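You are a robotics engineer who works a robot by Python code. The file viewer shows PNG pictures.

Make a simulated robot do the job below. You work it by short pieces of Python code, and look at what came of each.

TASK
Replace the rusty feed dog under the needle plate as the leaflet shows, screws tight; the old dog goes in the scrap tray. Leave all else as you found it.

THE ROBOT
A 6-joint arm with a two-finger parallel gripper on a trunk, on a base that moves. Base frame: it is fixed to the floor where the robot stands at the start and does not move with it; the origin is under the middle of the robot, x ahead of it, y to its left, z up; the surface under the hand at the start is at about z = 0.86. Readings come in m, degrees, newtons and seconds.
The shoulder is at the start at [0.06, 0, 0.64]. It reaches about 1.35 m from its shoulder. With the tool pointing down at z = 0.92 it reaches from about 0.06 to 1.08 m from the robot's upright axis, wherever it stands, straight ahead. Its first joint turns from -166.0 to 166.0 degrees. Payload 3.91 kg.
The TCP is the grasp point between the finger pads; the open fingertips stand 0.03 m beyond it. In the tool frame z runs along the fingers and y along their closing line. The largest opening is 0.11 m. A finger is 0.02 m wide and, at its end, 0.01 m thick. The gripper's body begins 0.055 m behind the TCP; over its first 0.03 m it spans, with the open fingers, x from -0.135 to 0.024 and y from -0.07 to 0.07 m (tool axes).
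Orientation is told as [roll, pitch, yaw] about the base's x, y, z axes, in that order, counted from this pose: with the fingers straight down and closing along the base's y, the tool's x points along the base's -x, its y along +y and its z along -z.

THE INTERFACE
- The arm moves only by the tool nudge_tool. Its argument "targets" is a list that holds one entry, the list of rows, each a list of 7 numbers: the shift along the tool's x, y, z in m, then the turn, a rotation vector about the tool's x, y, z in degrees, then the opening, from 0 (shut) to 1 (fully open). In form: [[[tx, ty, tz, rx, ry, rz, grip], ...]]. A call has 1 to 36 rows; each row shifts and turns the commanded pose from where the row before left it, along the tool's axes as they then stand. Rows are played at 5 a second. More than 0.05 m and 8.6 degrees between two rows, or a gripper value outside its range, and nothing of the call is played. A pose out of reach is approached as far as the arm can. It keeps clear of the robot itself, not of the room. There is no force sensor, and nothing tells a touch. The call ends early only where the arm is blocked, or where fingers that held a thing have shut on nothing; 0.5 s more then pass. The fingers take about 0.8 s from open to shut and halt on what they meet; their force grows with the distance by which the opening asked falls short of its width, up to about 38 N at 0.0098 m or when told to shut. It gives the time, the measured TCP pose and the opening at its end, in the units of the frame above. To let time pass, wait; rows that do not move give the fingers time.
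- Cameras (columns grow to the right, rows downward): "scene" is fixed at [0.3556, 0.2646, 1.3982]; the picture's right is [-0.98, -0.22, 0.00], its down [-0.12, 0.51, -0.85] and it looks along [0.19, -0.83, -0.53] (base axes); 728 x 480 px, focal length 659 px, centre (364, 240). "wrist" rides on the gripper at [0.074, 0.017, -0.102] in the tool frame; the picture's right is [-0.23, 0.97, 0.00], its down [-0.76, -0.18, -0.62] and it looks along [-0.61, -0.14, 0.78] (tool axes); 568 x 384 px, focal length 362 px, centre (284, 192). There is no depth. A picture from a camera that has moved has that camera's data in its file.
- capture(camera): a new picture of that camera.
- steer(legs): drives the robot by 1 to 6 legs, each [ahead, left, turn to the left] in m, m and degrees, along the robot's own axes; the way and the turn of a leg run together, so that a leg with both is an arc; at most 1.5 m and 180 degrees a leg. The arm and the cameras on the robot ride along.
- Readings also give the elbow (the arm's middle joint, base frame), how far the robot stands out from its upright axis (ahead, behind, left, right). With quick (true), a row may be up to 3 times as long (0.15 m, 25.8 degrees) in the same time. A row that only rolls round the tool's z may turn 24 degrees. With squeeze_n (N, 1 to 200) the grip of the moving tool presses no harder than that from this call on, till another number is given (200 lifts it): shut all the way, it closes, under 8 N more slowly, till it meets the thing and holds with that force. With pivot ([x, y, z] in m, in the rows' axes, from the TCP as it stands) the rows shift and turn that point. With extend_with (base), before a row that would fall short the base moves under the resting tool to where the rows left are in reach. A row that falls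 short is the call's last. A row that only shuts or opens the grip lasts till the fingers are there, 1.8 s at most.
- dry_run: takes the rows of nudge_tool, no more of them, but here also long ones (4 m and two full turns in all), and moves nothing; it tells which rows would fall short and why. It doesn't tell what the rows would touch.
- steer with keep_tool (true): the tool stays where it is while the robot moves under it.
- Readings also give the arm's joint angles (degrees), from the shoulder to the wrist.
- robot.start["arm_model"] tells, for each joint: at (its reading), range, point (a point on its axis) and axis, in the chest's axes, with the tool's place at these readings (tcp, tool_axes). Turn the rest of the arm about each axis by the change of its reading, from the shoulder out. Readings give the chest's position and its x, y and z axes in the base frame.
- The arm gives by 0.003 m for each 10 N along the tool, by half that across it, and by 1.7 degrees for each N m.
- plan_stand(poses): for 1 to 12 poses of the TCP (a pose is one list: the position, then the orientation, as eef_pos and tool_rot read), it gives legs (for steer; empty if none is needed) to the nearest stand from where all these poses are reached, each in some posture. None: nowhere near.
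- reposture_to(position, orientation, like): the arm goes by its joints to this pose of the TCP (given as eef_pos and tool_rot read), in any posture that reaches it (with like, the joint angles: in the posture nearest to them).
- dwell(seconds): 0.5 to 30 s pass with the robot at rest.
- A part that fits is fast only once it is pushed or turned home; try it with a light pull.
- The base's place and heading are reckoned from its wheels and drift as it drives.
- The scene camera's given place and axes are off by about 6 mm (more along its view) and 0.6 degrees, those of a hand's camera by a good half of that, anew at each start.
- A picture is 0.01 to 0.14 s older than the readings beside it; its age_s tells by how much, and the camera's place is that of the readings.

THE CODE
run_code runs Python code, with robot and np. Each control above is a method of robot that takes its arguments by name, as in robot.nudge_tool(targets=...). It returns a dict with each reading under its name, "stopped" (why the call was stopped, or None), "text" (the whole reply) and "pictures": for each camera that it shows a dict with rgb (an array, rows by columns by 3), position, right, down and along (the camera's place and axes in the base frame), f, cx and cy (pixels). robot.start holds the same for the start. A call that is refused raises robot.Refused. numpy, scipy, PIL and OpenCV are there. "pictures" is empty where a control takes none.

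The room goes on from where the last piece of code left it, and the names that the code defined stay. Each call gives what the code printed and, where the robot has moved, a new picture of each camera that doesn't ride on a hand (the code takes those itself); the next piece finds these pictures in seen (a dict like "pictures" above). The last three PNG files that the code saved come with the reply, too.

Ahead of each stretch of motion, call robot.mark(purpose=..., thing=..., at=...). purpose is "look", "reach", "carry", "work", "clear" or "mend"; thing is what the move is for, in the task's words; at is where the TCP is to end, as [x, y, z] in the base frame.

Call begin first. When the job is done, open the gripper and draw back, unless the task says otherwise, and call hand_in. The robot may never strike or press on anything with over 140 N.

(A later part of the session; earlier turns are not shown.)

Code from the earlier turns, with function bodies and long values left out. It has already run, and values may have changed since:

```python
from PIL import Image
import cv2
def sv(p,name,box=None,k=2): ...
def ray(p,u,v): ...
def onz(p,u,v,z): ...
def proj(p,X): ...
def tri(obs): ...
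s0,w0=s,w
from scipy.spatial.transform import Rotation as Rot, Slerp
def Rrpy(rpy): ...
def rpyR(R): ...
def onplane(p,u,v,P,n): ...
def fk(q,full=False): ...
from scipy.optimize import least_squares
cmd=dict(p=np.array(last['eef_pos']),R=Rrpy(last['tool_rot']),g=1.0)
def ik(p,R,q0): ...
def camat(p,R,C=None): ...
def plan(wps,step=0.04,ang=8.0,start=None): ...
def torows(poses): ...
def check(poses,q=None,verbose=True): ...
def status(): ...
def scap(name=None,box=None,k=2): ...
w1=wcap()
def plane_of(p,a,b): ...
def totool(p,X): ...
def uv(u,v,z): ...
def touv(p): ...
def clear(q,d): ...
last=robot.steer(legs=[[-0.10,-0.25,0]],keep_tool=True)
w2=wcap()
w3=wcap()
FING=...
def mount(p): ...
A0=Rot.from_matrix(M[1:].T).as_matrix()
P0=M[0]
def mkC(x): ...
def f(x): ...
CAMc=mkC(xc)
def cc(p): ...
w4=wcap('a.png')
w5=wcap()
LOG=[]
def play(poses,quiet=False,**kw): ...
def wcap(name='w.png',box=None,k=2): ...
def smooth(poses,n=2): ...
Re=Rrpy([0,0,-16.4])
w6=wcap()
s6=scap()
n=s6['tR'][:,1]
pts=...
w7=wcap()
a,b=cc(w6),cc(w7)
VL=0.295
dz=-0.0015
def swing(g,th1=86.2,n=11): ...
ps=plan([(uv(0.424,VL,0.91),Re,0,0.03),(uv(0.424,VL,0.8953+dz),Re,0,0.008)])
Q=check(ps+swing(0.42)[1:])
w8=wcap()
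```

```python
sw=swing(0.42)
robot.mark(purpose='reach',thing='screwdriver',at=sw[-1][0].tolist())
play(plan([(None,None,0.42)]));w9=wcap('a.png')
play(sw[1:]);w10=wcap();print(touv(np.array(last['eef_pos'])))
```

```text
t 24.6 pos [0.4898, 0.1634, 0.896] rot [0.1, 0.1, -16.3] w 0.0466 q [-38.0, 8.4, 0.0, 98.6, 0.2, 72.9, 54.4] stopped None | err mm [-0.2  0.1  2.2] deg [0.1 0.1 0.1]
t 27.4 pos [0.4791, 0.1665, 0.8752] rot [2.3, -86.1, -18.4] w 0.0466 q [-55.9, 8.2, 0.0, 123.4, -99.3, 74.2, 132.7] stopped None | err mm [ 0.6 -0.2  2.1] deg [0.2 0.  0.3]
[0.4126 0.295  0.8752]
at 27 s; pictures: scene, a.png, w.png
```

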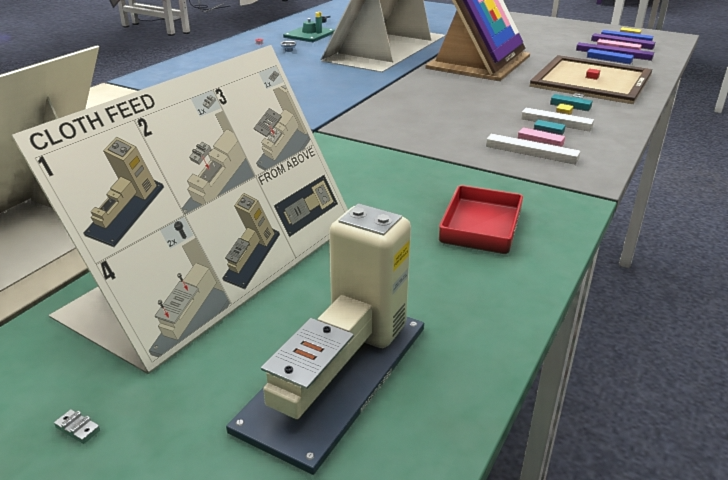

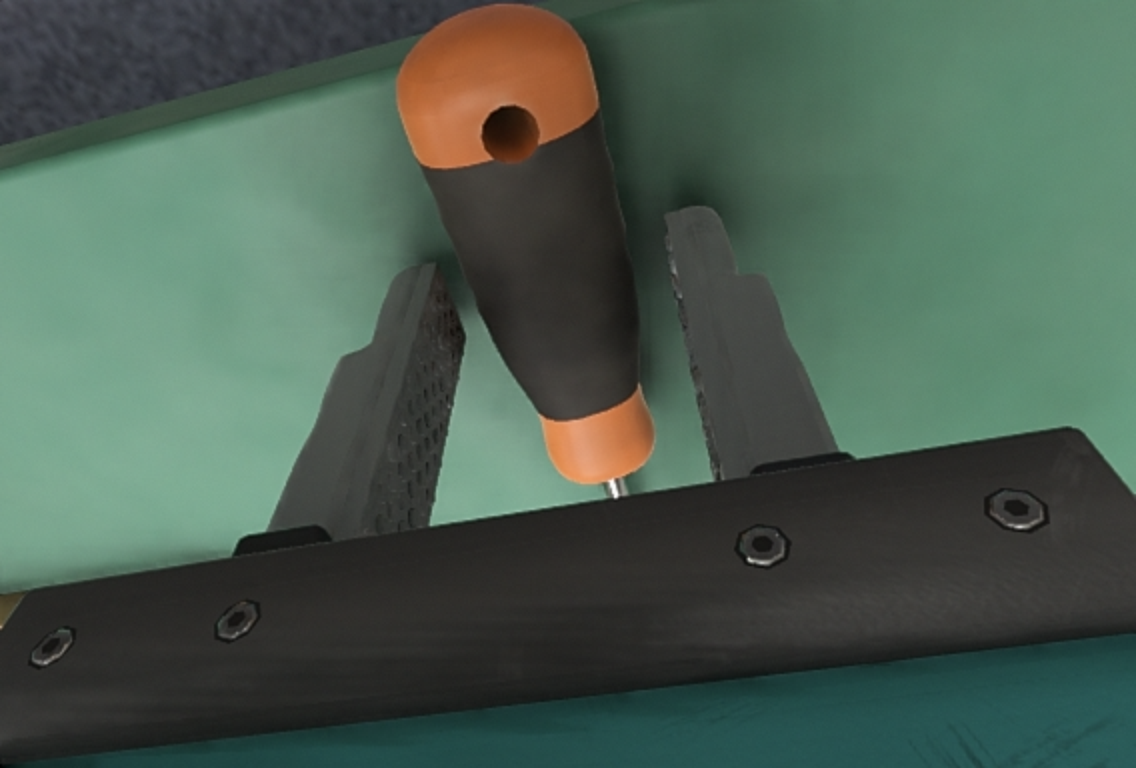

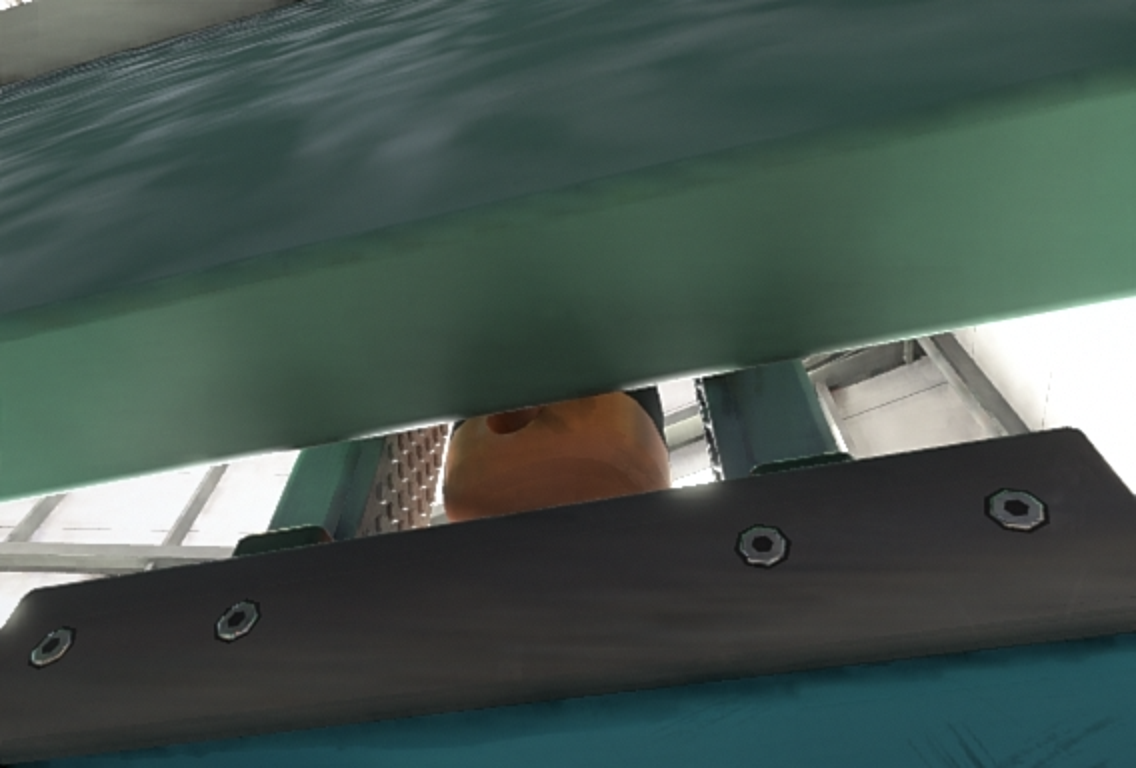

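```python
play(plan([(None,None,0.0)]));w11=wcap(None)
PARK=(cmd['p'].copy(),cmd['R'].copy())
S1=np.array([0.5405,-0.2045,0.94])
robot.mark(purpose='carry',thing='screwdriver',at=(S1+[0,0,0.16]).tolist())
ps=smooth(plan([(uv(0.412,VL,0.915),Rrpy([0,-84,-16.4]),0,0.015),(uv(0.50,0.12,1.09),Rrpy([0,-25,-16.4]),0,0.045),(S1+[0,0,0.185],Rrpy([0,0,-25]),0,0.035)]))
check(ps);play(ps)
w12=wcap();s12=scap('a.png',(220,130,400,400),5)
```

```text
t 28.5 pos [0.4793, 0.1669, 0.8753] rot [-0.6, -85.9, -15.6] w 0.0329 q [-55.9, 8.2, 0.0, 123.3, -99.1, 74.0, 132.3] stopped None | err mm [0.8 0.2 2.2] deg [0.  0.3 0.2]
n 17 end [-4. -1.  0. 85.  0. 95. 29.] min [-56.  -7.   0.  85. -98.  57.  29.] max [ -4.   7.   0. 123.   0.  95. 131.]
t 33.2 pos [0.5398, -0.2031, 1.1254] rot [0.0, 0.1, -24.8] w 0.0329 q [-4.7, -0.8, 0.0, 85.2, 0.0, 95.5, 29.5] stopped None | err mm [-0.7  1.4  0.4] deg [0.  0.1 0.2]
at 33 s; pictures: scene, w.png, a.png
```

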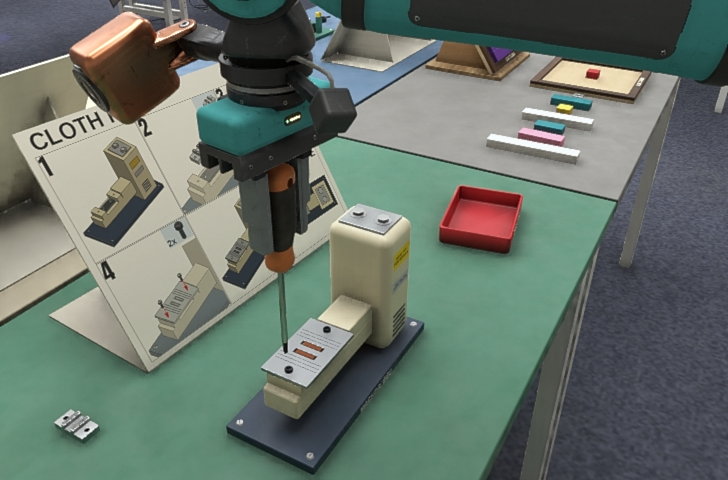

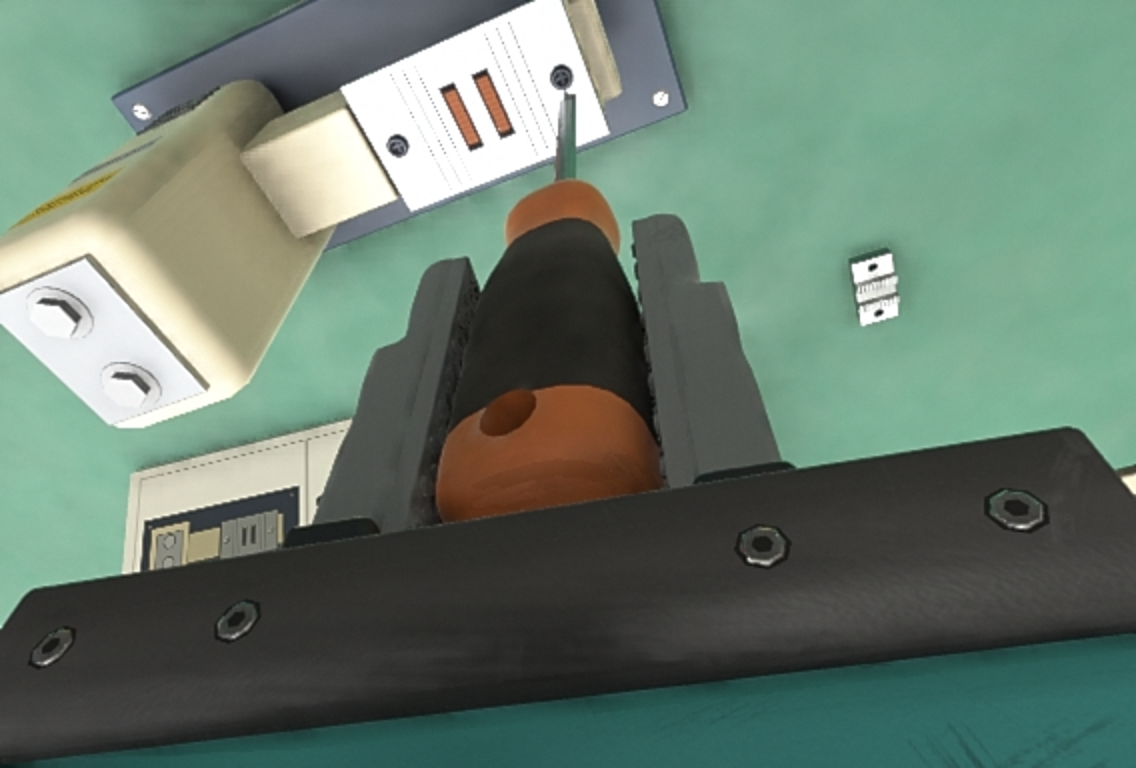

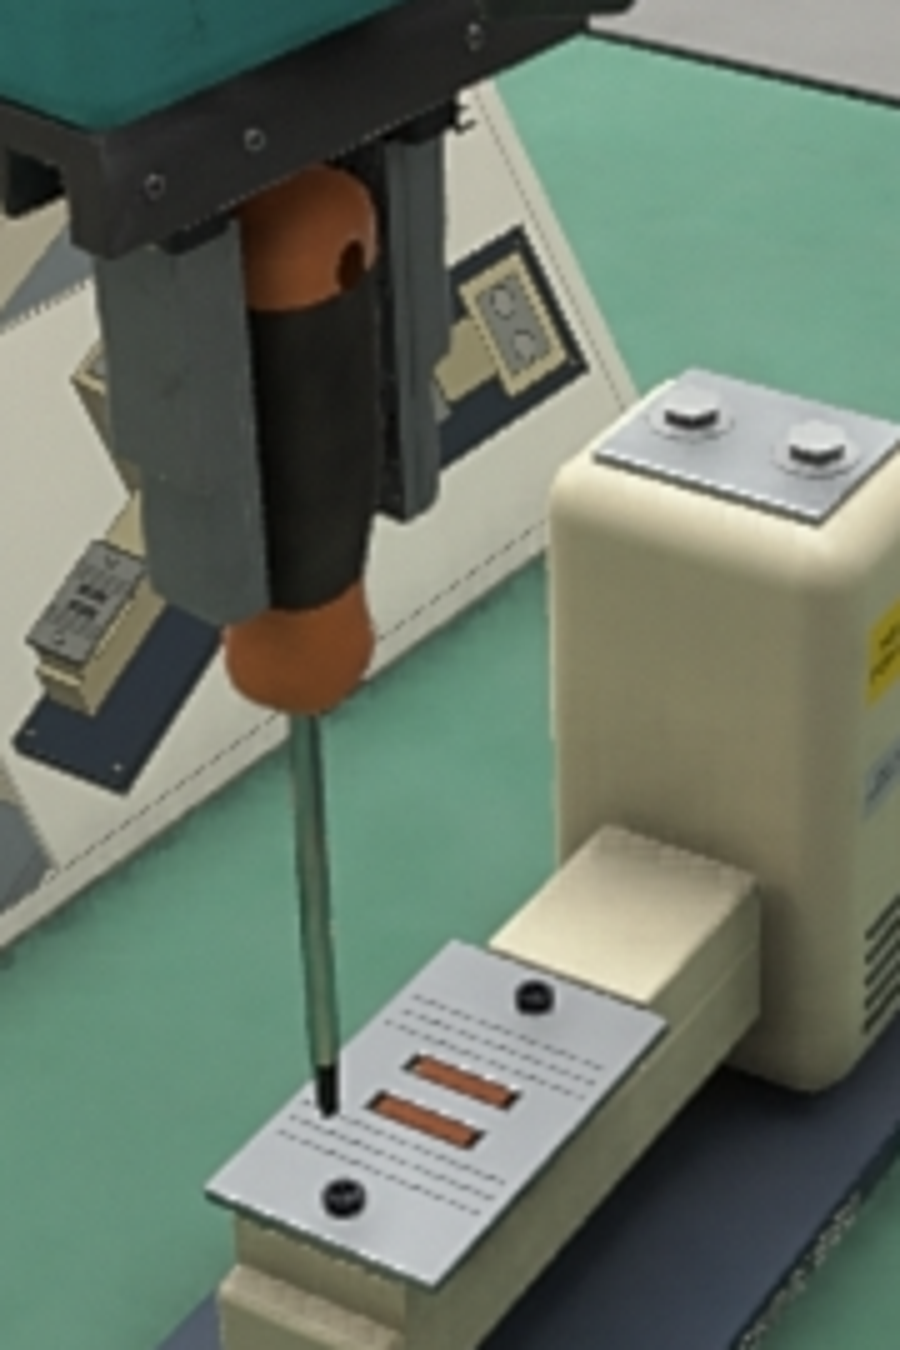

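```python
def Ryaw(y): return Rrpy([0,0,y])
def rollrows(p0,p1,y0,y1,g,st=23.5):
    n=max(1,int(np.ceil(abs(y1-y0)/st-1e-6)))
    return [(p0+(p1-p0)*i/n,Ryaw(y0+(y1-y0)*i/n),g) for i in range(1,n+1)]
p=cmd['p'].copy()
play(rollrows(p,p,-25,-95,0));w13=wcap('a.png');s13=scap()
print([l for l in last['text'].split('\n') if 'allow' in l])
play(rollrows(p,p,-95,-152,0));w14=wcap('b.png');s14=scap()
print([l for l in last['text'].split('\n') if 'allow' in l])
def crops(items,name='c.png',k=12,h=25):
    ims=[]
    for p,(u,v) in items:
        u,v=int(round(u)),int(round(v));im=Image.fromarray(p['rgb']).crop((u-h,v-h,u+h,v+h)).resize((2*h*k,2*h*k),Image.BICUBIC)
        im=np.array(im);cv2.putText(im,f'{u-h},{v-h} x{k}',(5,20),0,0.6,(255,0,0),2);ims.append(im)
    nc=min(3,len(ims))
    while len(ims)%nc: ims.append(ims[0]*0)
    Image.fromarray(np.vstack([np.hstack(ims[i:i+nc]) for i in range(0,len(ims),nc)])).save(name)
crops([(w12,(282,45)),(w13,(282,45)),(w14,(282,45)),(s12,(287,360)),(s13,(287,360)),(s14,(287,360))],k=12,h=20)
```

```text
t 34.3 pos [0.541, -0.2047, 1.1242] rot [-0.4, 0.0, -94.8] w 0.0329 q [-4.5, -0.7, 0.0, 85.1, 0.1, 95.7, 99.2] stopped None | err mm [ 0.5 -0.2 -0.8] deg [0.  0.4 0.2]
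["joints allow a turn about the tool's z of: [70.0, -270.0]"]
t 35.5 pos [0.5399, -0.2054, 1.1261] rot [0.1, -0.1, -152.1] w 0.0329 q [-4.6, -0.8, 0.0, 85.2, -0.1, 95.5, 156.8] stopped None | err mm [-0.6 -0.9  1.1] deg [-0.1  0.  -0.1]
["joints allow a turn about the tool's z of: [10.0, -320.0]"]
at 35 s; pictures: scene, a.png, b.png, c.png
```

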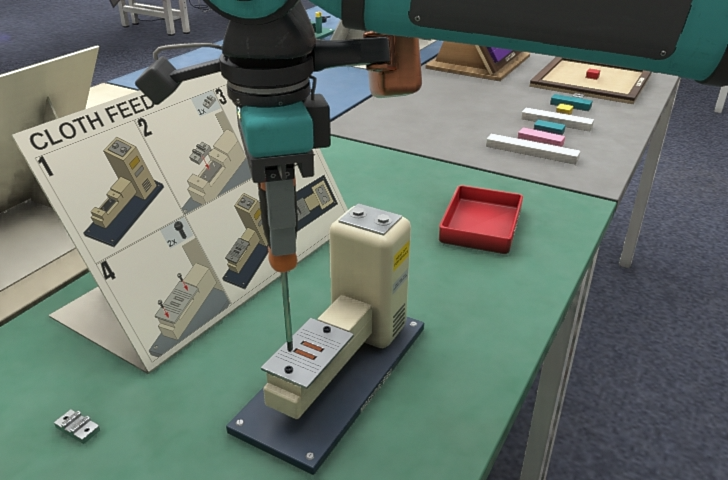

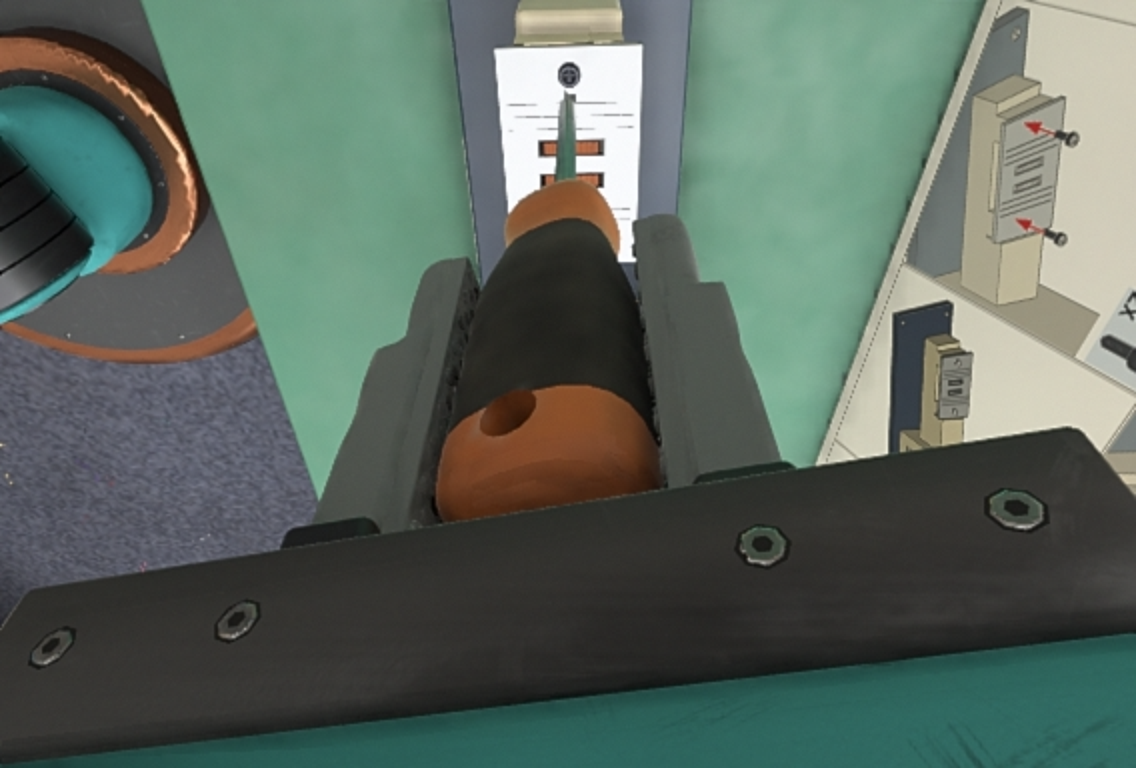

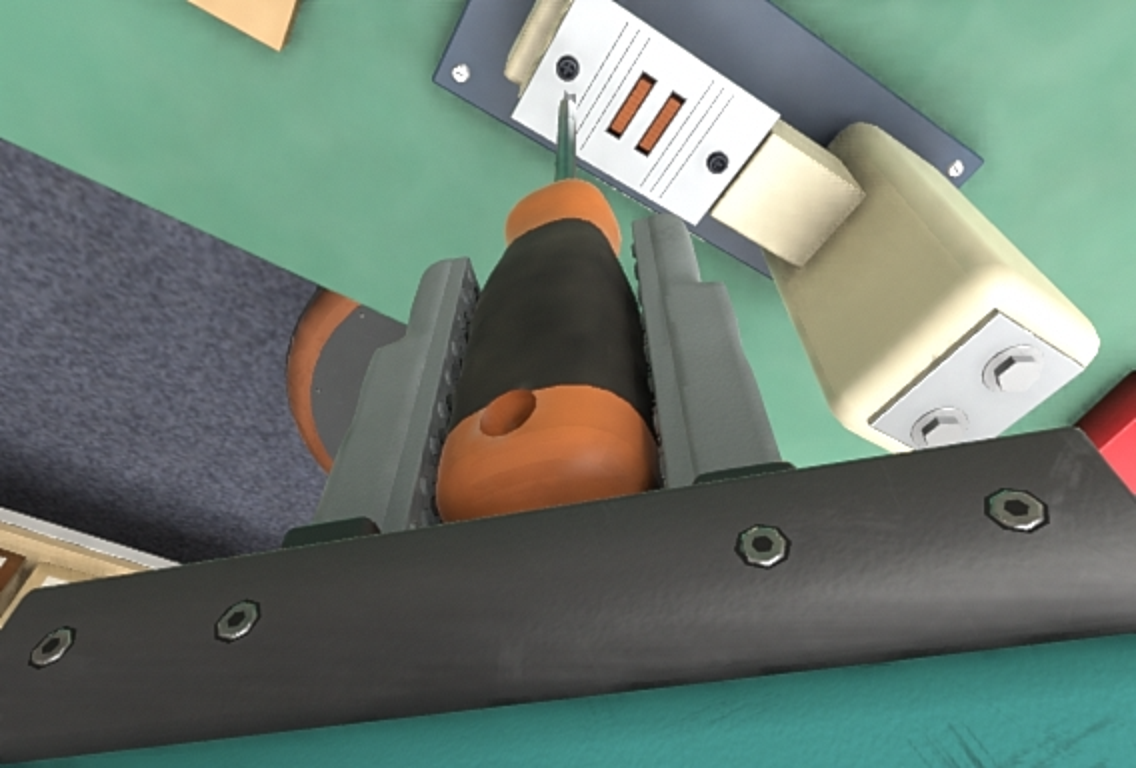

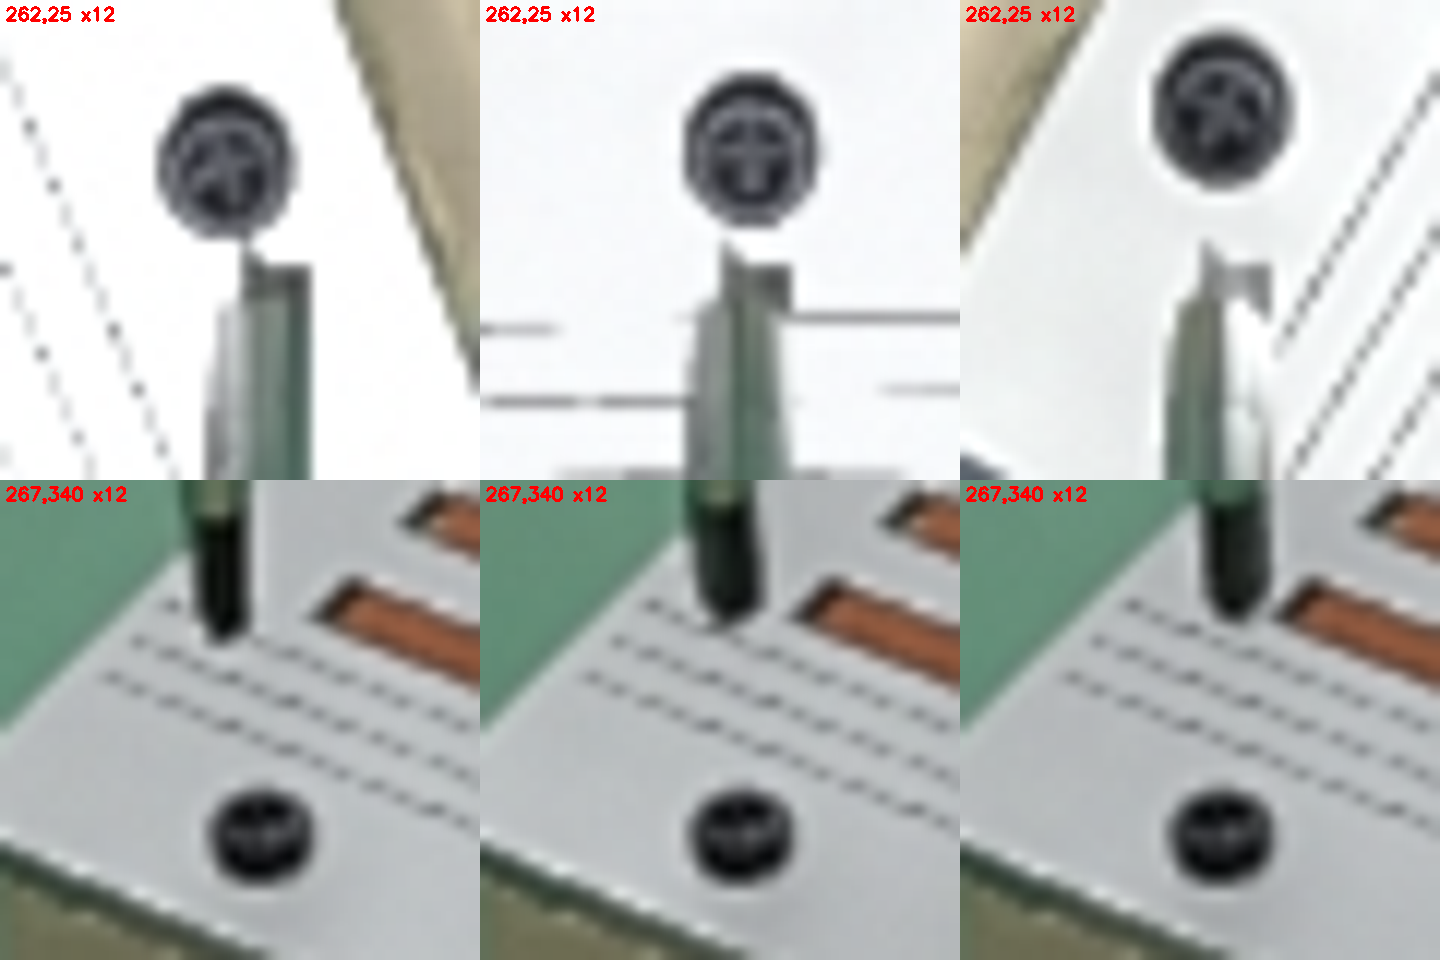

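```python
from scipy.ndimage import map_coordinates, gaussian_filter
def samp(img,pts): return map_coordinates(img,[pts[...,1]-.5,pts[...,0]-.5],order=1,mode='nearest')
def edgefit(p,a,b,t0=.1,t1=.9,hw=2.5):
    a,b=np.array(a,float),np.array(b,float);d=(b-a)/np.linalg.norm(b-a);n=np.array([-d[1],d[0]])
    rgb=p['rgb'].astype(float);ss=np.arange(-hw,hw+.01,.25);P=[]
    for t in np.linspace(t0,t1,25):
        c=a+(b-a)*t;pts=c+ss[:,None]*n
        g=np.sqrt(sum((samp(rgb[...,k],pts+.5*n)-samp(rgb[...,k],pts-.5*n))**2 for k in range(3)))
        i=g.argmax();wgt=np.clip(g-g[i]*.5,0,None)*(abs(ss-ss[i])<1.6);P.append(c+n*(wgt@ss)/wgt.sum())
    vx,vy,x,y=cv2.fitLine(np.float32(P),cv2.DIST_HUBER,0.3,0.001,0.001).ravel()
    return np.cross([x,y,1],[x+vx,y+vy,1]).astype(float)
def corner(p,c,n1,n2,L=20):
    c=np.array(c,float);ls=[]
    for n in (n1,n2):
        d=np.array(n)-c;l=np.linalg.norm(d);ls.append(edgefit(p,c,c+d/l*min(L,l)))
    x=np.cross(*ls);return x[:2]/x[2]
def blob(p,c,r,dark=True):
    g=p['rgb'].astype(float).mean(2);k=8;c=np.array(c,float)
    xs=np.arange(-r,r+1e-6,1/k);X,Y=np.meshgrid(xs,xs);pts=np.stack([X,Y],-1)+c;v=samp(g,pts);v=-v if dark else v
    rr=np.hypot(X,Y);bg=np.median(v[(rr>r-1)&(rr<r)]);fg=np.percentile(v[rr<r*.6],70)
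    m=((v>(bg+fg)/2)&(rr<r)).astype(np.uint8);cs,_=cv2.findContours(m,cv2.RETR_EXTERNAL,cv2.CHAIN_APPROX_NONE);cn=max(cs,key=cv2.contourArea)
    Mo=cv2.moments(cv2.convexHull(cn));blob.el=cv2.fitEllipse(cn);blob.d=np.array(blob.el[1])/k
    return c-r+np.array([Mo['m10'],Mo['m01']])/Mo['m00']/k
h=lambda *a:np.array(a)/2
OBS=[]
def ob(view,name,uvp,sg=0.4): OBS.append((view,name,np.array(uvp,float),sg))
VW=dict(w12=w12,w13=w13,w14=w14,w6=w6,w7=w7)
A,B,C,D=h(341,88),h(412,212),h(609,132),h(557,-3)
ob('w12','A',corner(w12,A,B,D));ob('w12','B',corner(w12,B,A,C));ob('w12','C',corner(w12,C,B,D,12))
ob('w12','S1',(280.75,38.6),.25);ob('w12','S2',blob(w12,h(398,146),8),.25)
ob('w12','bRR',blob(w12,h(141,111),6,False),.7);ob('w12','bFL',blob(w12,h(660,99),6,False),.7)
ob('w12','tFR',h(85,257),1);ob('w12','tFL',h(207,391),1);ob('w12','tRL',h(113,425),1)
ob('w12','dh1',blob(w12,h(872,267.5),4));ob('w12','dh2',blob(w12,h(879,313),4))
D,C=h(495,48),h(643,43)
ob('w13','D',corner(w13,D,C,h(507,200)));ob('w13','C',corner(w13,C,D,h(637,200)));ob('w13','S1',(284.6,37.5),.25)
D,A,B,C=h(510,118),h(697,226),h(780,117),h(588,-17)
ob('w14','D',corner(w14,D,A,C));ob('w14','A',corner(w14,A,D,B),.8);ob('w14','B',corner(w14,B,A,C))
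ob('w14','S1',blob(w14,h(568,68),9),.25);print(blob.d);ob('w14','S2',blob(w14,h(717,163),8),.25)
ob('w14','bFR',blob(w14,h(460,73),6,False),.7);ob('w14','tFL',h(1000,311),1);ob('w14','tFR',h(873,428),1);ob('w14','tRL',h(1086,365),1)
ob('w14','rFL',corner(w14,h(280,50),h(190,0),h(297,0)),1)
A,B,C,D=(353,333.75),(310.75,318),(261.25,368.25),(307,387)
ob('s','A',A,.6);ob('s','B',corner(s0,B,A,C,8),.5);ob('s','C',C,.6);ob('s','D',D,.6)
ob('s','S1',blob(s0,(288.75,369.7),7),.2);print(blob.d);ob('s','S2',blob(s0,(326.9,329.6),5.5),.2)
for nme,c in dict(bFL=(240,422),bFR=(310,455.25),bRR=(413.25,323.75)).items(): ob('s',nme,blob(s0,c,5.5,False),.6)
for nme,c in dict(tFL=(338.5,221),tFR=(384,233.5),tRL=(358.25,204),dh2=(65.9,418.1),dh1=(86.9,430.1)).items(): ob('s',nme,c,.6)
ob('w6','S1',(241.8,250.8),.4);ob('w6','bRR',(68.7,209),.8)
for nme,p,q in [('rNR',(435.5,108.5),(137.7,212.6)),('rFR',(435.5,140.5),(158.3,244)),('h1',(452.3,118),(171.3,220))]: ob('w6',nme,p,.8);ob('w7',nme,q,.8)
ob('w7','rFL',(52,262.3),.8)
TIP=[('w12','s',(285.6,353.0)),('w13','s',(287.8,351.5)),('w14','s',(290.0,351.0)),('w12','w',(284.9,47.8))]
SA0=Rot.from_matrix(np.array([s0['right'],s0['down'],s0['along']]).T).as_matrix()
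def mkS(x):
    A=SA0@Rot.from_rotvec(x[3:6]).as_matrix()
    return dict(position=s0['position']+SA0@x[:3],right=A[:,0],down=A[:,1],along=A[:,2],f=659.4,cx=364.,cy=240.)
def campose_read(p):
    A=Rot.from_matrix(np.array([p['right'],p['down'],p['along']]).T).as_matrix();R=A@A0.T
    return p['position']-R@P0,R
allw=[w0,w1,w2,w3,w4,w5,w6,w7,w8,w9,w10,w11,w12,w13,w14]
Ms=np.array([[mount(p)[k] for k in('position','right','down','along')] for p in allw]);print(Ms.mean(0),Ms.std(0))
A0=Rot.from_matrix(Ms.mean(0)[1:].T).as_matrix();P0=Ms.mean(0)[0]
for p in allw[6:]:
    pp,RR=campose_read(p);print(np.round((pp-p['cp'])*1e3,1),np.round(Rot.from_matrix(RR@p['cR'].T).as_rotvec(degrees=True),2),'|',np.round((p['tp']-p['cp'])*1e3,1),np.round(Rot.from_matrix(p['tR']@p['cR'].T).as_rotvec(degrees=True),2))
for i in range(3):
    r=robot.capture(camera='wrist');print(r['pictures']['wrist']['position'],r.get('eef_pos'))
```

```text
[11.2743 12.7007]
[7.8326 8.4947]
[[ 0.0737  0.0165 -0.1016]
 [-0.2273  0.9738 -0.0004]
 [-0.7619 -0.1781 -0.6227]
 [-0.6064 -0.1412  0.7825]] [[0.0012 0.001  0.0008]
 [0.0014 0.0003 0.0008]
 [0.0009 0.0009 0.0011]
 [0.0011 0.0013 0.0009]]
[-3.4  1.5  3.9] [-0.1   0.04  0.01] | [-1.9  0.9  4.5] [-0.1   0.03 -0.  ]
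[-2.2  0.2  2. ] [-0.25 -0.02 -0.05] | [-0.5 -0.2  1.5] [-0.22 -0.04 -0.  ]
[ 0.6 -0.4  1.3] [-0.3   0.01 -0.05] | [-0.3 -0.3  2.5] [-0.29  0.08  0.  ]
[-1.1 -0.1  2.2] [0.09 0.16 0.01] | [-0.2  0.1  2.2] [0.12 0.07 0.1 ]
[ 0.7 -2.2  1.5] [0.15 0.01 0.22] | [ 0.6 -0.2  2.1] [0.18 0.05 0.29]
[ 0.6 -0.9  0.5] [-0.03  0.19  0.2 ] | [0.8 0.2 2.2] [0.04 0.3  0.2 ]
[-0.1 -0.1  1.4] [-0.01 -0.01  0.19] | [-0.7  1.4  0.4] [0.04 0.09 0.2 ]
[ 1.8 -1.6  1.2] [0.11 0.31 0.44] | [ 0.5 -0.2 -0.8] [0.03 0.4  0.2 ]
[-0.8 -1.7  0.3] [-0.15  0.08 -0.08] | [-0.6 -0.9  1.1] [-0.14  0.04 -0.1 ]
[ 0.6127 -0.186   1.2268] None
[ 0.6127 -0.186   1.2268] None
[ 0.6127 -0.186   1.2268] None
at 35 s; pictures: none, as the robot has not moved
```

```python
GRP=dict(w12='m',w13='m',w14='m',w6='a',w7='b')
FING+= [((0.01,-0.0165,0.03),(234.5,128.5)),((0.01,0.0165,0.03),(316.5,111))]
def bundle(verbose=True):
    global CAMc,SC,PT,GO,VP,TIPV
    names=sorted({n for _,n,_,_ in OBS if sum(o[1]==n for o in OBS)>1});views=list(VW);grps=sorted(set(GRP.values()))
    tips=sorted({t[3] if len(t)>3 else 0 for t in TIP})
    X0=[tri([((s0 if v=='s' else cc(VW[v])),*q) for v,n,q,_ in OBS if n==nm])[0] for nm in names]
    sizes=[6,6,3,6*len(grps),6*len(views),3*len(names),3*len(tips)];ix=np.cumsum([0]+sizes)
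    def un(x):
        xc,xs,xf,xg,xv,xp,xt=[x[ix[i]:ix[i+1]] for i in range(7)]
        xg=dict(zip(grps,xg.reshape(-1,6)));xv=dict(zip(views,xv.reshape(-1,6)))
        vp={}
        for v in views:
            d=xg[GRP[v]]+xv[v];vp[v]=(VW[v]['cp']+d[:3],Rot.from_rotvec(d[3:]).as_matrix()@VW[v]['cR'])
        return xc,xs,xf,xg,xv,vp,dict(zip(names,np.array(X0)+xp.reshape(-1,3))),dict(zip(tips,xt.reshape(-1,3)+[0,0,0.158]))
    def f(x,rep=False):
        xc,xs,xf,xg,xv,vp,P,tp=un(x);C=mkC(xc);S=mkS(xs);ct=camat(np.zeros(3),np.eye(3),C)
        cams={v:camat(*vp[v],C) for v in views};cams['s']=S
        r=[xc[:3]/[.002,.002,.003],xc[3:]/np.radians(.3),xs[:3]/[.005,.005,.008],xs[3:]/np.radians(.5),xf/[.001,.0004,.001]]
        for X,u in FING:
            X=np.array(X);X[0]=np.sign(X[0])*(0.0095+xf[0]);X[1]+=np.sign(X[1])*xf[1];X[2]+=xf[2];r.append((proj(ct,X)-u)/1.0)
        for v in views:
            r.append(xv[v]/np.r_[[.0002]*3,[np.radians(.06)]*3])
            pp,RR=campose_read(VW[v])
            r.append((vp[v][0]-(VW[v]['tp']*.7+pp*.3))/.0007);r.append(Rot.from_matrix(vp[v][1]@VW[v]['tR'].T).as_rotvec()/np.radians(.15))
        for v,n,q,sg in OBS:
            if n in P:
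                e=proj(cams[v],P[n])-q;r.append(e/sg)
                if rep and np.abs(e/sg).max()>1.5: print('  res',v,n,np.round(e,1))
        for t in TIP:
            v,c,q=t[:3];T=tp[t[3] if len(t)>3 else 0]
            e=(proj(S,vp[v][0]+vp[v][1]@T) if c=='s' else proj(ct,T))-q;r.append(e/[.25,.4])
            if rep: print('  tip',v,c,np.round(e,2))
        return np.concatenate(r)
    r=least_squares(f,np.zeros(ix[-1]),x_scale=1e-3,loss='soft_l1',f_scale=2)
    f(r.x,verbose);xc,xs,xf,GO,xv,VP,PT,TIPV=un(r.x);CAMc=mkC(xc);SC=mkS(xs)
    if verbose:
        print('cam',np.round(xc[:3]*1e3,1),np.round(np.degrees(xc[3:]),2),'scene',np.round(xs[:3]*1e3,1),np.round(np.degrees(xs[3:]),2),'fing',np.round(xf*1e3,1))
        for g in grps: print('grp',g,np.round(GO[g][:3]*1e3,1),np.round(np.degrees(GO[g][3:]),2))
        for n in names: print(n,PT[n],touv(PT[n]))
        print('tip',TIPV)
bundle()
```

```text
res w14 tFR [-0.9 -1.6]
  res w14 rFL [ -0.4 -26.8]
  res w7 rFL [-1.7 -0.6]
  tip w12 s [-0.15 -0.05]
  tip w13 s [-0.17 -0.17]
  tip w14 s [0.16 0.07]
  tip w12 w [-0.2  -0.37]
cam [ 2.9  0.1 -4.5] [ 0.28 -0.2   0.24] scene [-3.2 -5.7 -2.4] [-0.15  0.05 -0.24] fing [-0.1  0.9  0.6]
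grp a [-2.9  1.6  3.7] [-0.07  0.24  0.1 ]
grp b [-1.8 -0.7  2.2] [-0.35 -0.01 -0.24]
grp m [ 0.4 -0.3  0.4] [-0.02  0.04  0.06]
A [ 0.4914 -0.2783  0.9339] [ 0.55   -0.1282  0.9339]
B [ 0.5459 -0.2947  0.9334] [ 0.6069 -0.1286  0.9334]
C [ 0.5721 -0.2055  0.9331] [ 0.6069 -0.0356  0.9331]
D [ 0.5179 -0.1889  0.9339] [ 0.5502 -0.035   0.9339]
S1 [ 0.5422 -0.2066  0.9356] [ 0.5785 -0.0451  0.9356]
S2 [ 0.5215 -0.2766  0.9353] [ 0.5784 -0.1181  0.9353]
bFL [ 0.5944 -0.187   0.8677] [ 0.623  -0.0116  0.8677]
bFR [ 0.5095 -0.1622  0.8666] [ 0.5345 -0.0117  0.8666]
bRR [ 0.4406 -0.3918  0.867 ] [ 0.5333 -0.2514  0.867 ]
dh1 [ 0.75   -0.1445  0.8625] [0.7603 0.0732 0.8625]
dh2 [ 0.7816 -0.1545  0.8624] [0.7934 0.0725 0.8624]
h1 [0.5443 0.0291 0.8685] [0.514  0.1816 0.8685]
rFL [ 0.5243 -0.0811  0.8788] [0.5259 0.0702 0.8788]
rFR [0.556  0.0074 0.8748] [0.5313 0.164  0.8748]
rNR [0.5227 0.0168 0.8741] [0.4967 0.1637 0.8741]
tFL [ 0.5279 -0.3582  1.0273] [ 0.6076 -0.1945  1.0273]
tFR [ 0.4721 -0.3416  1.0283] [ 0.5494 -0.1944  1.0283]
tRL [ 0.5157 -0.4013  1.027 ] [ 0.608  -0.2394  1.027 ]
tip {0: array([-0.0021,  0.0018,  0.1651])}
at 35 s; pictures: none, as the robot has not moved
```

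```python
OBS[:]=[o if not(o[0]=='w14' and o[1]=='rFL') else ('w14','rNL',o[2],1.) for o in OBS];ob('w7','rNL',(25,233.2),.8)
bundle()
tip=TIPV[0].copy();off=GO['m'][:3]+np.cross(GO['m'][3:],[0,0,-0.165])
def tippose(S,z,y,g=0): R=Ryaw(y);return (np.array([S[0],S[1],z])-off-R@tip,R,g)
S1,S2=PT['S1'].copy(),PT['S2'].copy()
robot.mark(purpose='work',thing='front screw',at=tippose(S1,0.935,-152)[0].tolist())
play(plan([tippose(S1,0.947,-152)+(0.015,),tippose(S1,0.940,-152)+(0.005,)]))
w15=wcap(None);s15=scap()
crops([(w15,(284,48)),(s15,(288,366))],k=16,h=20)
print(proj(camat(cmd['p']+off,cmd['R'],CAMc),S1),proj(SC,[S1[0],S1[1],.94]))
```

```text
res w14 tFR [-1.  -1.6]
  tip w12 s [-0.14 -0.04]
  tip w13 s [-0.19 -0.16]
  tip w14 s [0.15 0.07]
  tip w12 w [-0.2 -0.3]
cam [ 2.6 -0.3 -3.9] [ 0.12 -0.1   0.11] scene [-2.4 -6.3  3.3] [-0.13 -0.06 -0.32] fing [-0.1  0.7  0.4]
grp a [-2.8  1.   4.1] [-0.13  0.14 -0.  ]
grp b [-1.1 -0.2  1.9] [-0.27 -0.05 -0.03]
grp m [ 0.  -0.2  0.4] [-0.02  0.11  0.09]
A [ 0.4916 -0.2775  0.9367] [ 0.55   -0.1274  0.9367]
B [ 0.5456 -0.2936  0.9362] [ 0.6063 -0.1276  0.9362]
C [ 0.5712 -0.2054  0.9359] [ 0.606  -0.0357  0.9359]
D [ 0.5175 -0.1891  0.9367] [ 0.5499 -0.0353  0.9367]
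S1 [ 0.5417 -0.2065  0.9384] [ 0.5779 -0.0452  0.9384]
S2 [ 0.5214 -0.2759  0.938 ] [ 0.5781 -0.1174  0.938 ]
bFL [ 0.5933 -0.1871  0.8711] [ 0.622  -0.012   0.8711]
bFR [ 0.509  -0.1627  0.8702] [ 0.5342 -0.0123  0.8702]
bRR [ 0.4417 -0.3908  0.8698] [ 0.5341 -0.2502  0.8698]
dh1 [ 0.747  -0.1445  0.8661] [0.7574 0.0723 0.8661]
dh2 [ 0.7783 -0.1543  0.8661] [0.7902 0.0717 0.8661]
h1 [0.5475 0.0284 0.8661] [0.5172 0.1818 0.8661]
rFR [0.5593 0.0066 0.8724] [0.5347 0.1642 0.8724]
rNL [ 0.4978 -0.0797  0.8707] [0.5    0.0641 0.8707]
rNR [0.5257 0.016  0.8718] [0.4998 0.1637 0.8718]
tFL [ 0.5281 -0.3569  1.0286] [ 0.6073 -0.1933  1.0286]
tFR [ 0.4727 -0.3405  1.0297] [ 0.5496 -0.1932  1.0297]
tRL [ 0.516  -0.3997  1.0283] [ 0.6079 -0.2378  1.0283]
tip {0: array([-0.002 ,  0.0018,  0.1627])}
t 36.7 pos [0.5439, -0.2034, 1.1026] rot [0.1, -0.1, -152.0] w 0.0329 q [-4.7, -0.9, 0.0, 87.6, -0.1, 93.1, 156.7] stopped None | err mm [1.  0.3 0.3] deg [-0.1  0.   0. ]
[284.6944  46.7973] [288.8401 368.5859]
at 37 s; pictures: scene, c.png
```

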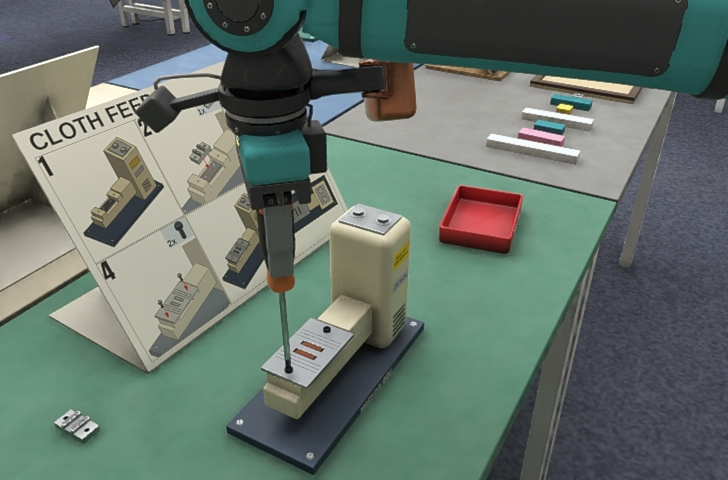

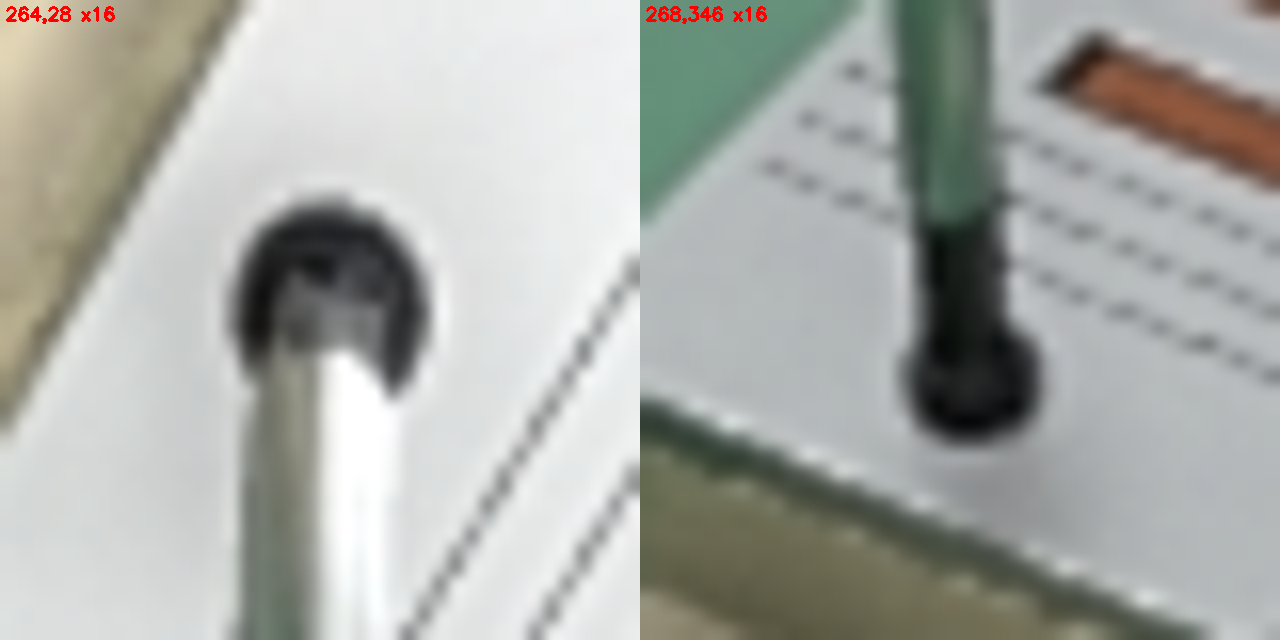

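```python
def gmask(gw,driver=True):
    m=np.ones((384,568),np.uint8);ct=camat(np.zeros(3),np.eye(3),CAMc)
    cv2.fillPoly(m,[np.int32([(0,290),(535,207),(568,238),(568,384),(0,384)])],0)
    for sg in(-1,1):
        P=[(x,sg*(gw/2+y),z) for x in(-.011,.011) for y,z in((0,.031),(.011,.031),(.017,0.005),(.02,-.04),(0,-.04))]
        cv2.fillConvexPoly(m,cv2.convexHull(np.int32([proj(ct,X) for X in P])),0)
    if driver:
        cv2.fillPoly(m,[np.int32([(277,38),(292,38),(292,90),(312,105),(335,250),(210,265),(250,105),(275,90)])],0)
    return cv2.erode(m,np.ones((9,9),np.uint8))
def edgepts(p,c,edges,m,hw=4,thr=18):
    rgb=p['rgb'].astype(float);ss=np.arange(-hw,hw+.01,.25);out=[]
    for a,b in edges:
        for t in np.linspace(.06,.94,16):
            X=a+(b-a)*t;u=proj(c,X)
            if (X-c['position'])@c['along']<.03 or not(5<u[0]<563 and 5<u[1]<379) or not m[int(u[1]),int(u[0])]: continue
            d=proj(c,X+(b-a)*.01)-u;d/=np.linalg.norm(d);n=np.array([-d[1],d[0]]);g=0
            for o in(-1,0,1):
                pts=u+o*d+ss[:,None]*n
                g=g+np.sqrt(sum((samp(rgb[...,k],pts+.5*n)-samp(rgb[...,k],pts-.5*n))**2 for k in range(3)))/3
            i=g.argmax()
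            if g[i]<thr or i in(0,len(ss)-1): continue
            wg=np.clip(g-g[i]*.5,0,None)*(abs(ss-ss[i])<1.6);out.append((X,u+n*(wg@ss)/wg.sum(),n))
    return out
def track(p,piv=None,label='',driver=True,edges=None):
    piv=tip if piv is None else piv
    E=edges or [(PT[a],PT[b]) for a,b in('AB','BC','CD','DA',('tFL','tFR'),('tFL','tRL'))]
    m=gmask(p['gw'],driver)
    def pose(x):
        R=Rot.from_rotvec(x[3:]+GO['m'][3:]).as_matrix()@p['cR'];return p['cp']+GO['m'][:3]+x[:3],R
    x=np.zeros(6);x[5]=Rot.from_matrix(p['tR']@p['cR'].T).as_rotvec()[2]
    for hw in(5,2.5):
        O=edgepts(p,camat(*pose(x),CAMc),E,m,hw)
        def f(x):
            c=camat(*pose(x),CAMc);return np.r_[[(proj(c,X)-u)@n/.5 for X,u,n in O],x[:3]/[.001,.001,.003],x[3:]/np.radians([.1,.1,2])]
        x=least_squares(f,x,x_scale=1e-3,loss='cauchy').x
    pp,R=pose(x);print(label,'n',len(O),'dev mm',np.round(x[:3]*1e3,2),'deg',np.round(np.degrees(x[3:]),2),'tip',pp+R@piv)
    p['ep'],p['eR']=pp,R;return x
for p in (w12,w13,w14,w15): track(p)
def turn(S,z0,z1,y0,y1,st=23.5,g=0,quiet=False):
    return pplay([tippose(S,z0+(z1-z0)*t,y0+(y1-y0)*t,g) for t in np.linspace(0,1,int(np.ceil(abs(y1-y0)/st-1e-6))+1)[1:]],tip,quiet)
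def pplay(poses,piv,quiet=False,**kw):
    global last
    p,R=cmd['p'],cmd['R'];rows=[]
    for p1,R1,g in poses:
        r=np.r_[R.T@(p1+R1@piv-p-R@piv),Rot.from_matrix(R.T@R1).as_rotvec(degrees=True),g];r[abs(r)<1e-7]=0
        rows.append([float(x) for x in r]);p,R=p1,R1
    last=robot.nudge_tool(targets=[rows],pivot=[float(x) for x in piv],**kw)
    cmd.update(p=p.copy(),R=R.copy(),g=g)
    LOG.append((cmd['p'].copy(),cmd['R'].copy(),np.array(last['eef_pos']),Rrpy(last['tool_rot']),last['joint angles']))
    bad=last['stopped'] or 'short' in last['text']
    if bad: print(last['text'])
    if bad or not quiet: status()
    return not bad
play(plan([tippose(S1,0.9365,-152)+(0.002,)]))
w16=wcap(None);s16=scap();track(w16)
turn(S1,0.9365,0.9365,-152,-95,st=8.3)
w17=wcap(None);s17=scap();track(w17)
crops([(w15,(284,48)),(w16,(284,48)),(w17,(284,48)),(s15,(288,366)),(s16,(288,366)),(s17,(288,366))],k=16,h=14)
```

```text
n 83 dev mm [0.15 0.04 0.1 ] deg [ 0.04 -0.03 -0.12] tip [ 0.5431 -0.2038  0.9628]
 n 37 dev mm [-0.16  0.33 -0.06] deg [0.01 0.   0.29] tip [ 0.5417 -0.2066  0.9627]
 n 79 dev mm [ 0.16 -0.21 -0.22] deg [0.01 0.08 0.13] tip [ 0.5393 -0.2075  0.9625]
 n 69 dev mm [ 1.82  0.06 -0.56] deg [0.01 0.47 0.09] tip [ 0.5422 -0.2064  0.9395]
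t 37.3 pos [0.5436, -0.2035, 1.1022] rot [0.2, -0.1, -152.0] w 0.0329 q [-4.7, -0.9, 0.0, 87.7, -0.2, 93.0, 156.7] stopped None | err mm [0.7 0.2 3.4] deg [-0.2 -0.   0. ]
 n 69 dev mm [ 0.48 -0.32  2.74] deg [-0.01  0.04  0.15] tip [ 0.5421 -0.2068  0.9392]
t 39.3 pos [0.5397, -0.2035, 1.1016] rot [0.2, 0.0, -94.8] w 0.0329 q [-4.7, -1.2, 0.0, 88.1, 0.0, 92.9, 99.6] stopped None | err mm [-0.6  0.6  2.8] deg [-0.  -0.2  0.2]
 n 33 dev mm [0.55 0.15 2.13] deg [ 0.   -0.02 -0.19] tip [ 0.5423 -0.2063  0.9386]
at 39 s; pictures: scene, c.png
```

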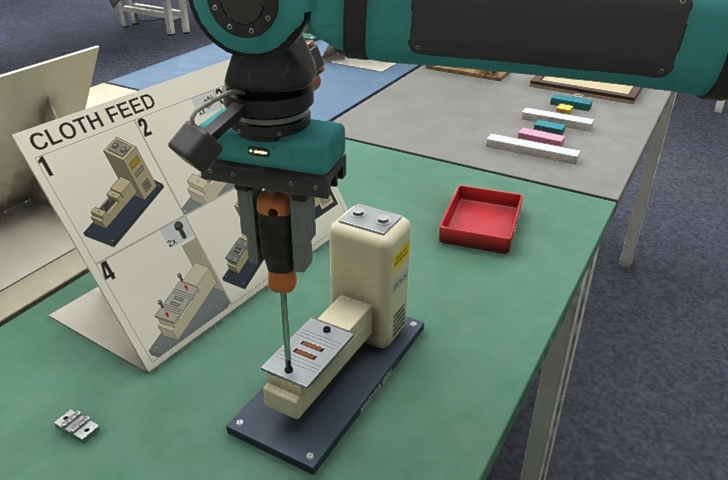

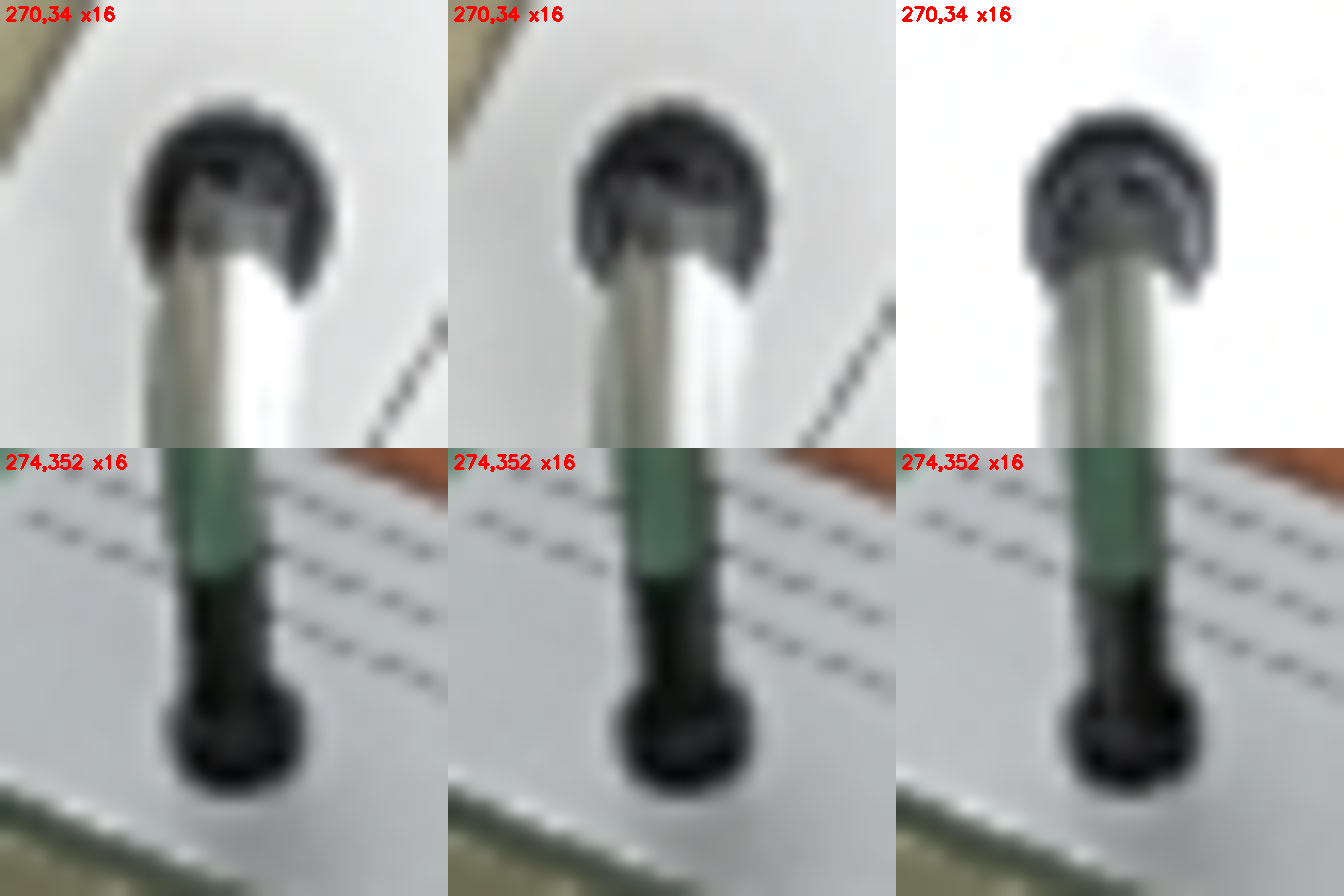

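```python
turn(S1,0.9365,0.9365,-95,-25)
w18=wcap(None);s18=scap();track(w18)
turn(S1,0.9365,0.9365,-25,163)
w19=wcap();s19=scap();track(w19)
print([l for l in last['text'].split('\n') if 'allow' in l])
crops([(w17,(284,48)),(w18,(284,48)),(w19,(284,48)),(s17,(288,366)),(s18,(288,366)),(s19,(288,366))],k=16,h=14)
```

```text
t 40.4 pos [0.5394, -0.2069, 1.1023] rot [0.4, 0.1, -25.1] w 0.0329 q [-4.2, -1.3, 0.0, 88.2, 0.4, 93.0, 29.3] stopped None | err mm [0.  0.1 3.5] deg [ 0.4 -0.1 -0.1]
 n 83 dev mm [0.22 0.35 2.17] deg [ 0.06 -0.05 -0.46] tip [ 0.542  -0.206   0.9387]
t 42.6 pos [0.5435, -0.2047, 1.1029] rot [0.3, -0.1, 163.2] w 0.0329 q [-4.6, -0.7, 0.0, 87.5, -0.3, 93.3, -158.6] stopped None | err mm [-0.9  0.4  4.1] deg [-0.3  0.2  0.2]
 n 34 dev mm [ 0.04 -0.43  3.08] deg [-0.01  0.    0.1 ] tip [ 0.5417 -0.207   0.9396]
["joints allow a turn about the tool's z of: [330.0, -10.0]"]
at 43 s; pictures: scene, w.png, c.png
```

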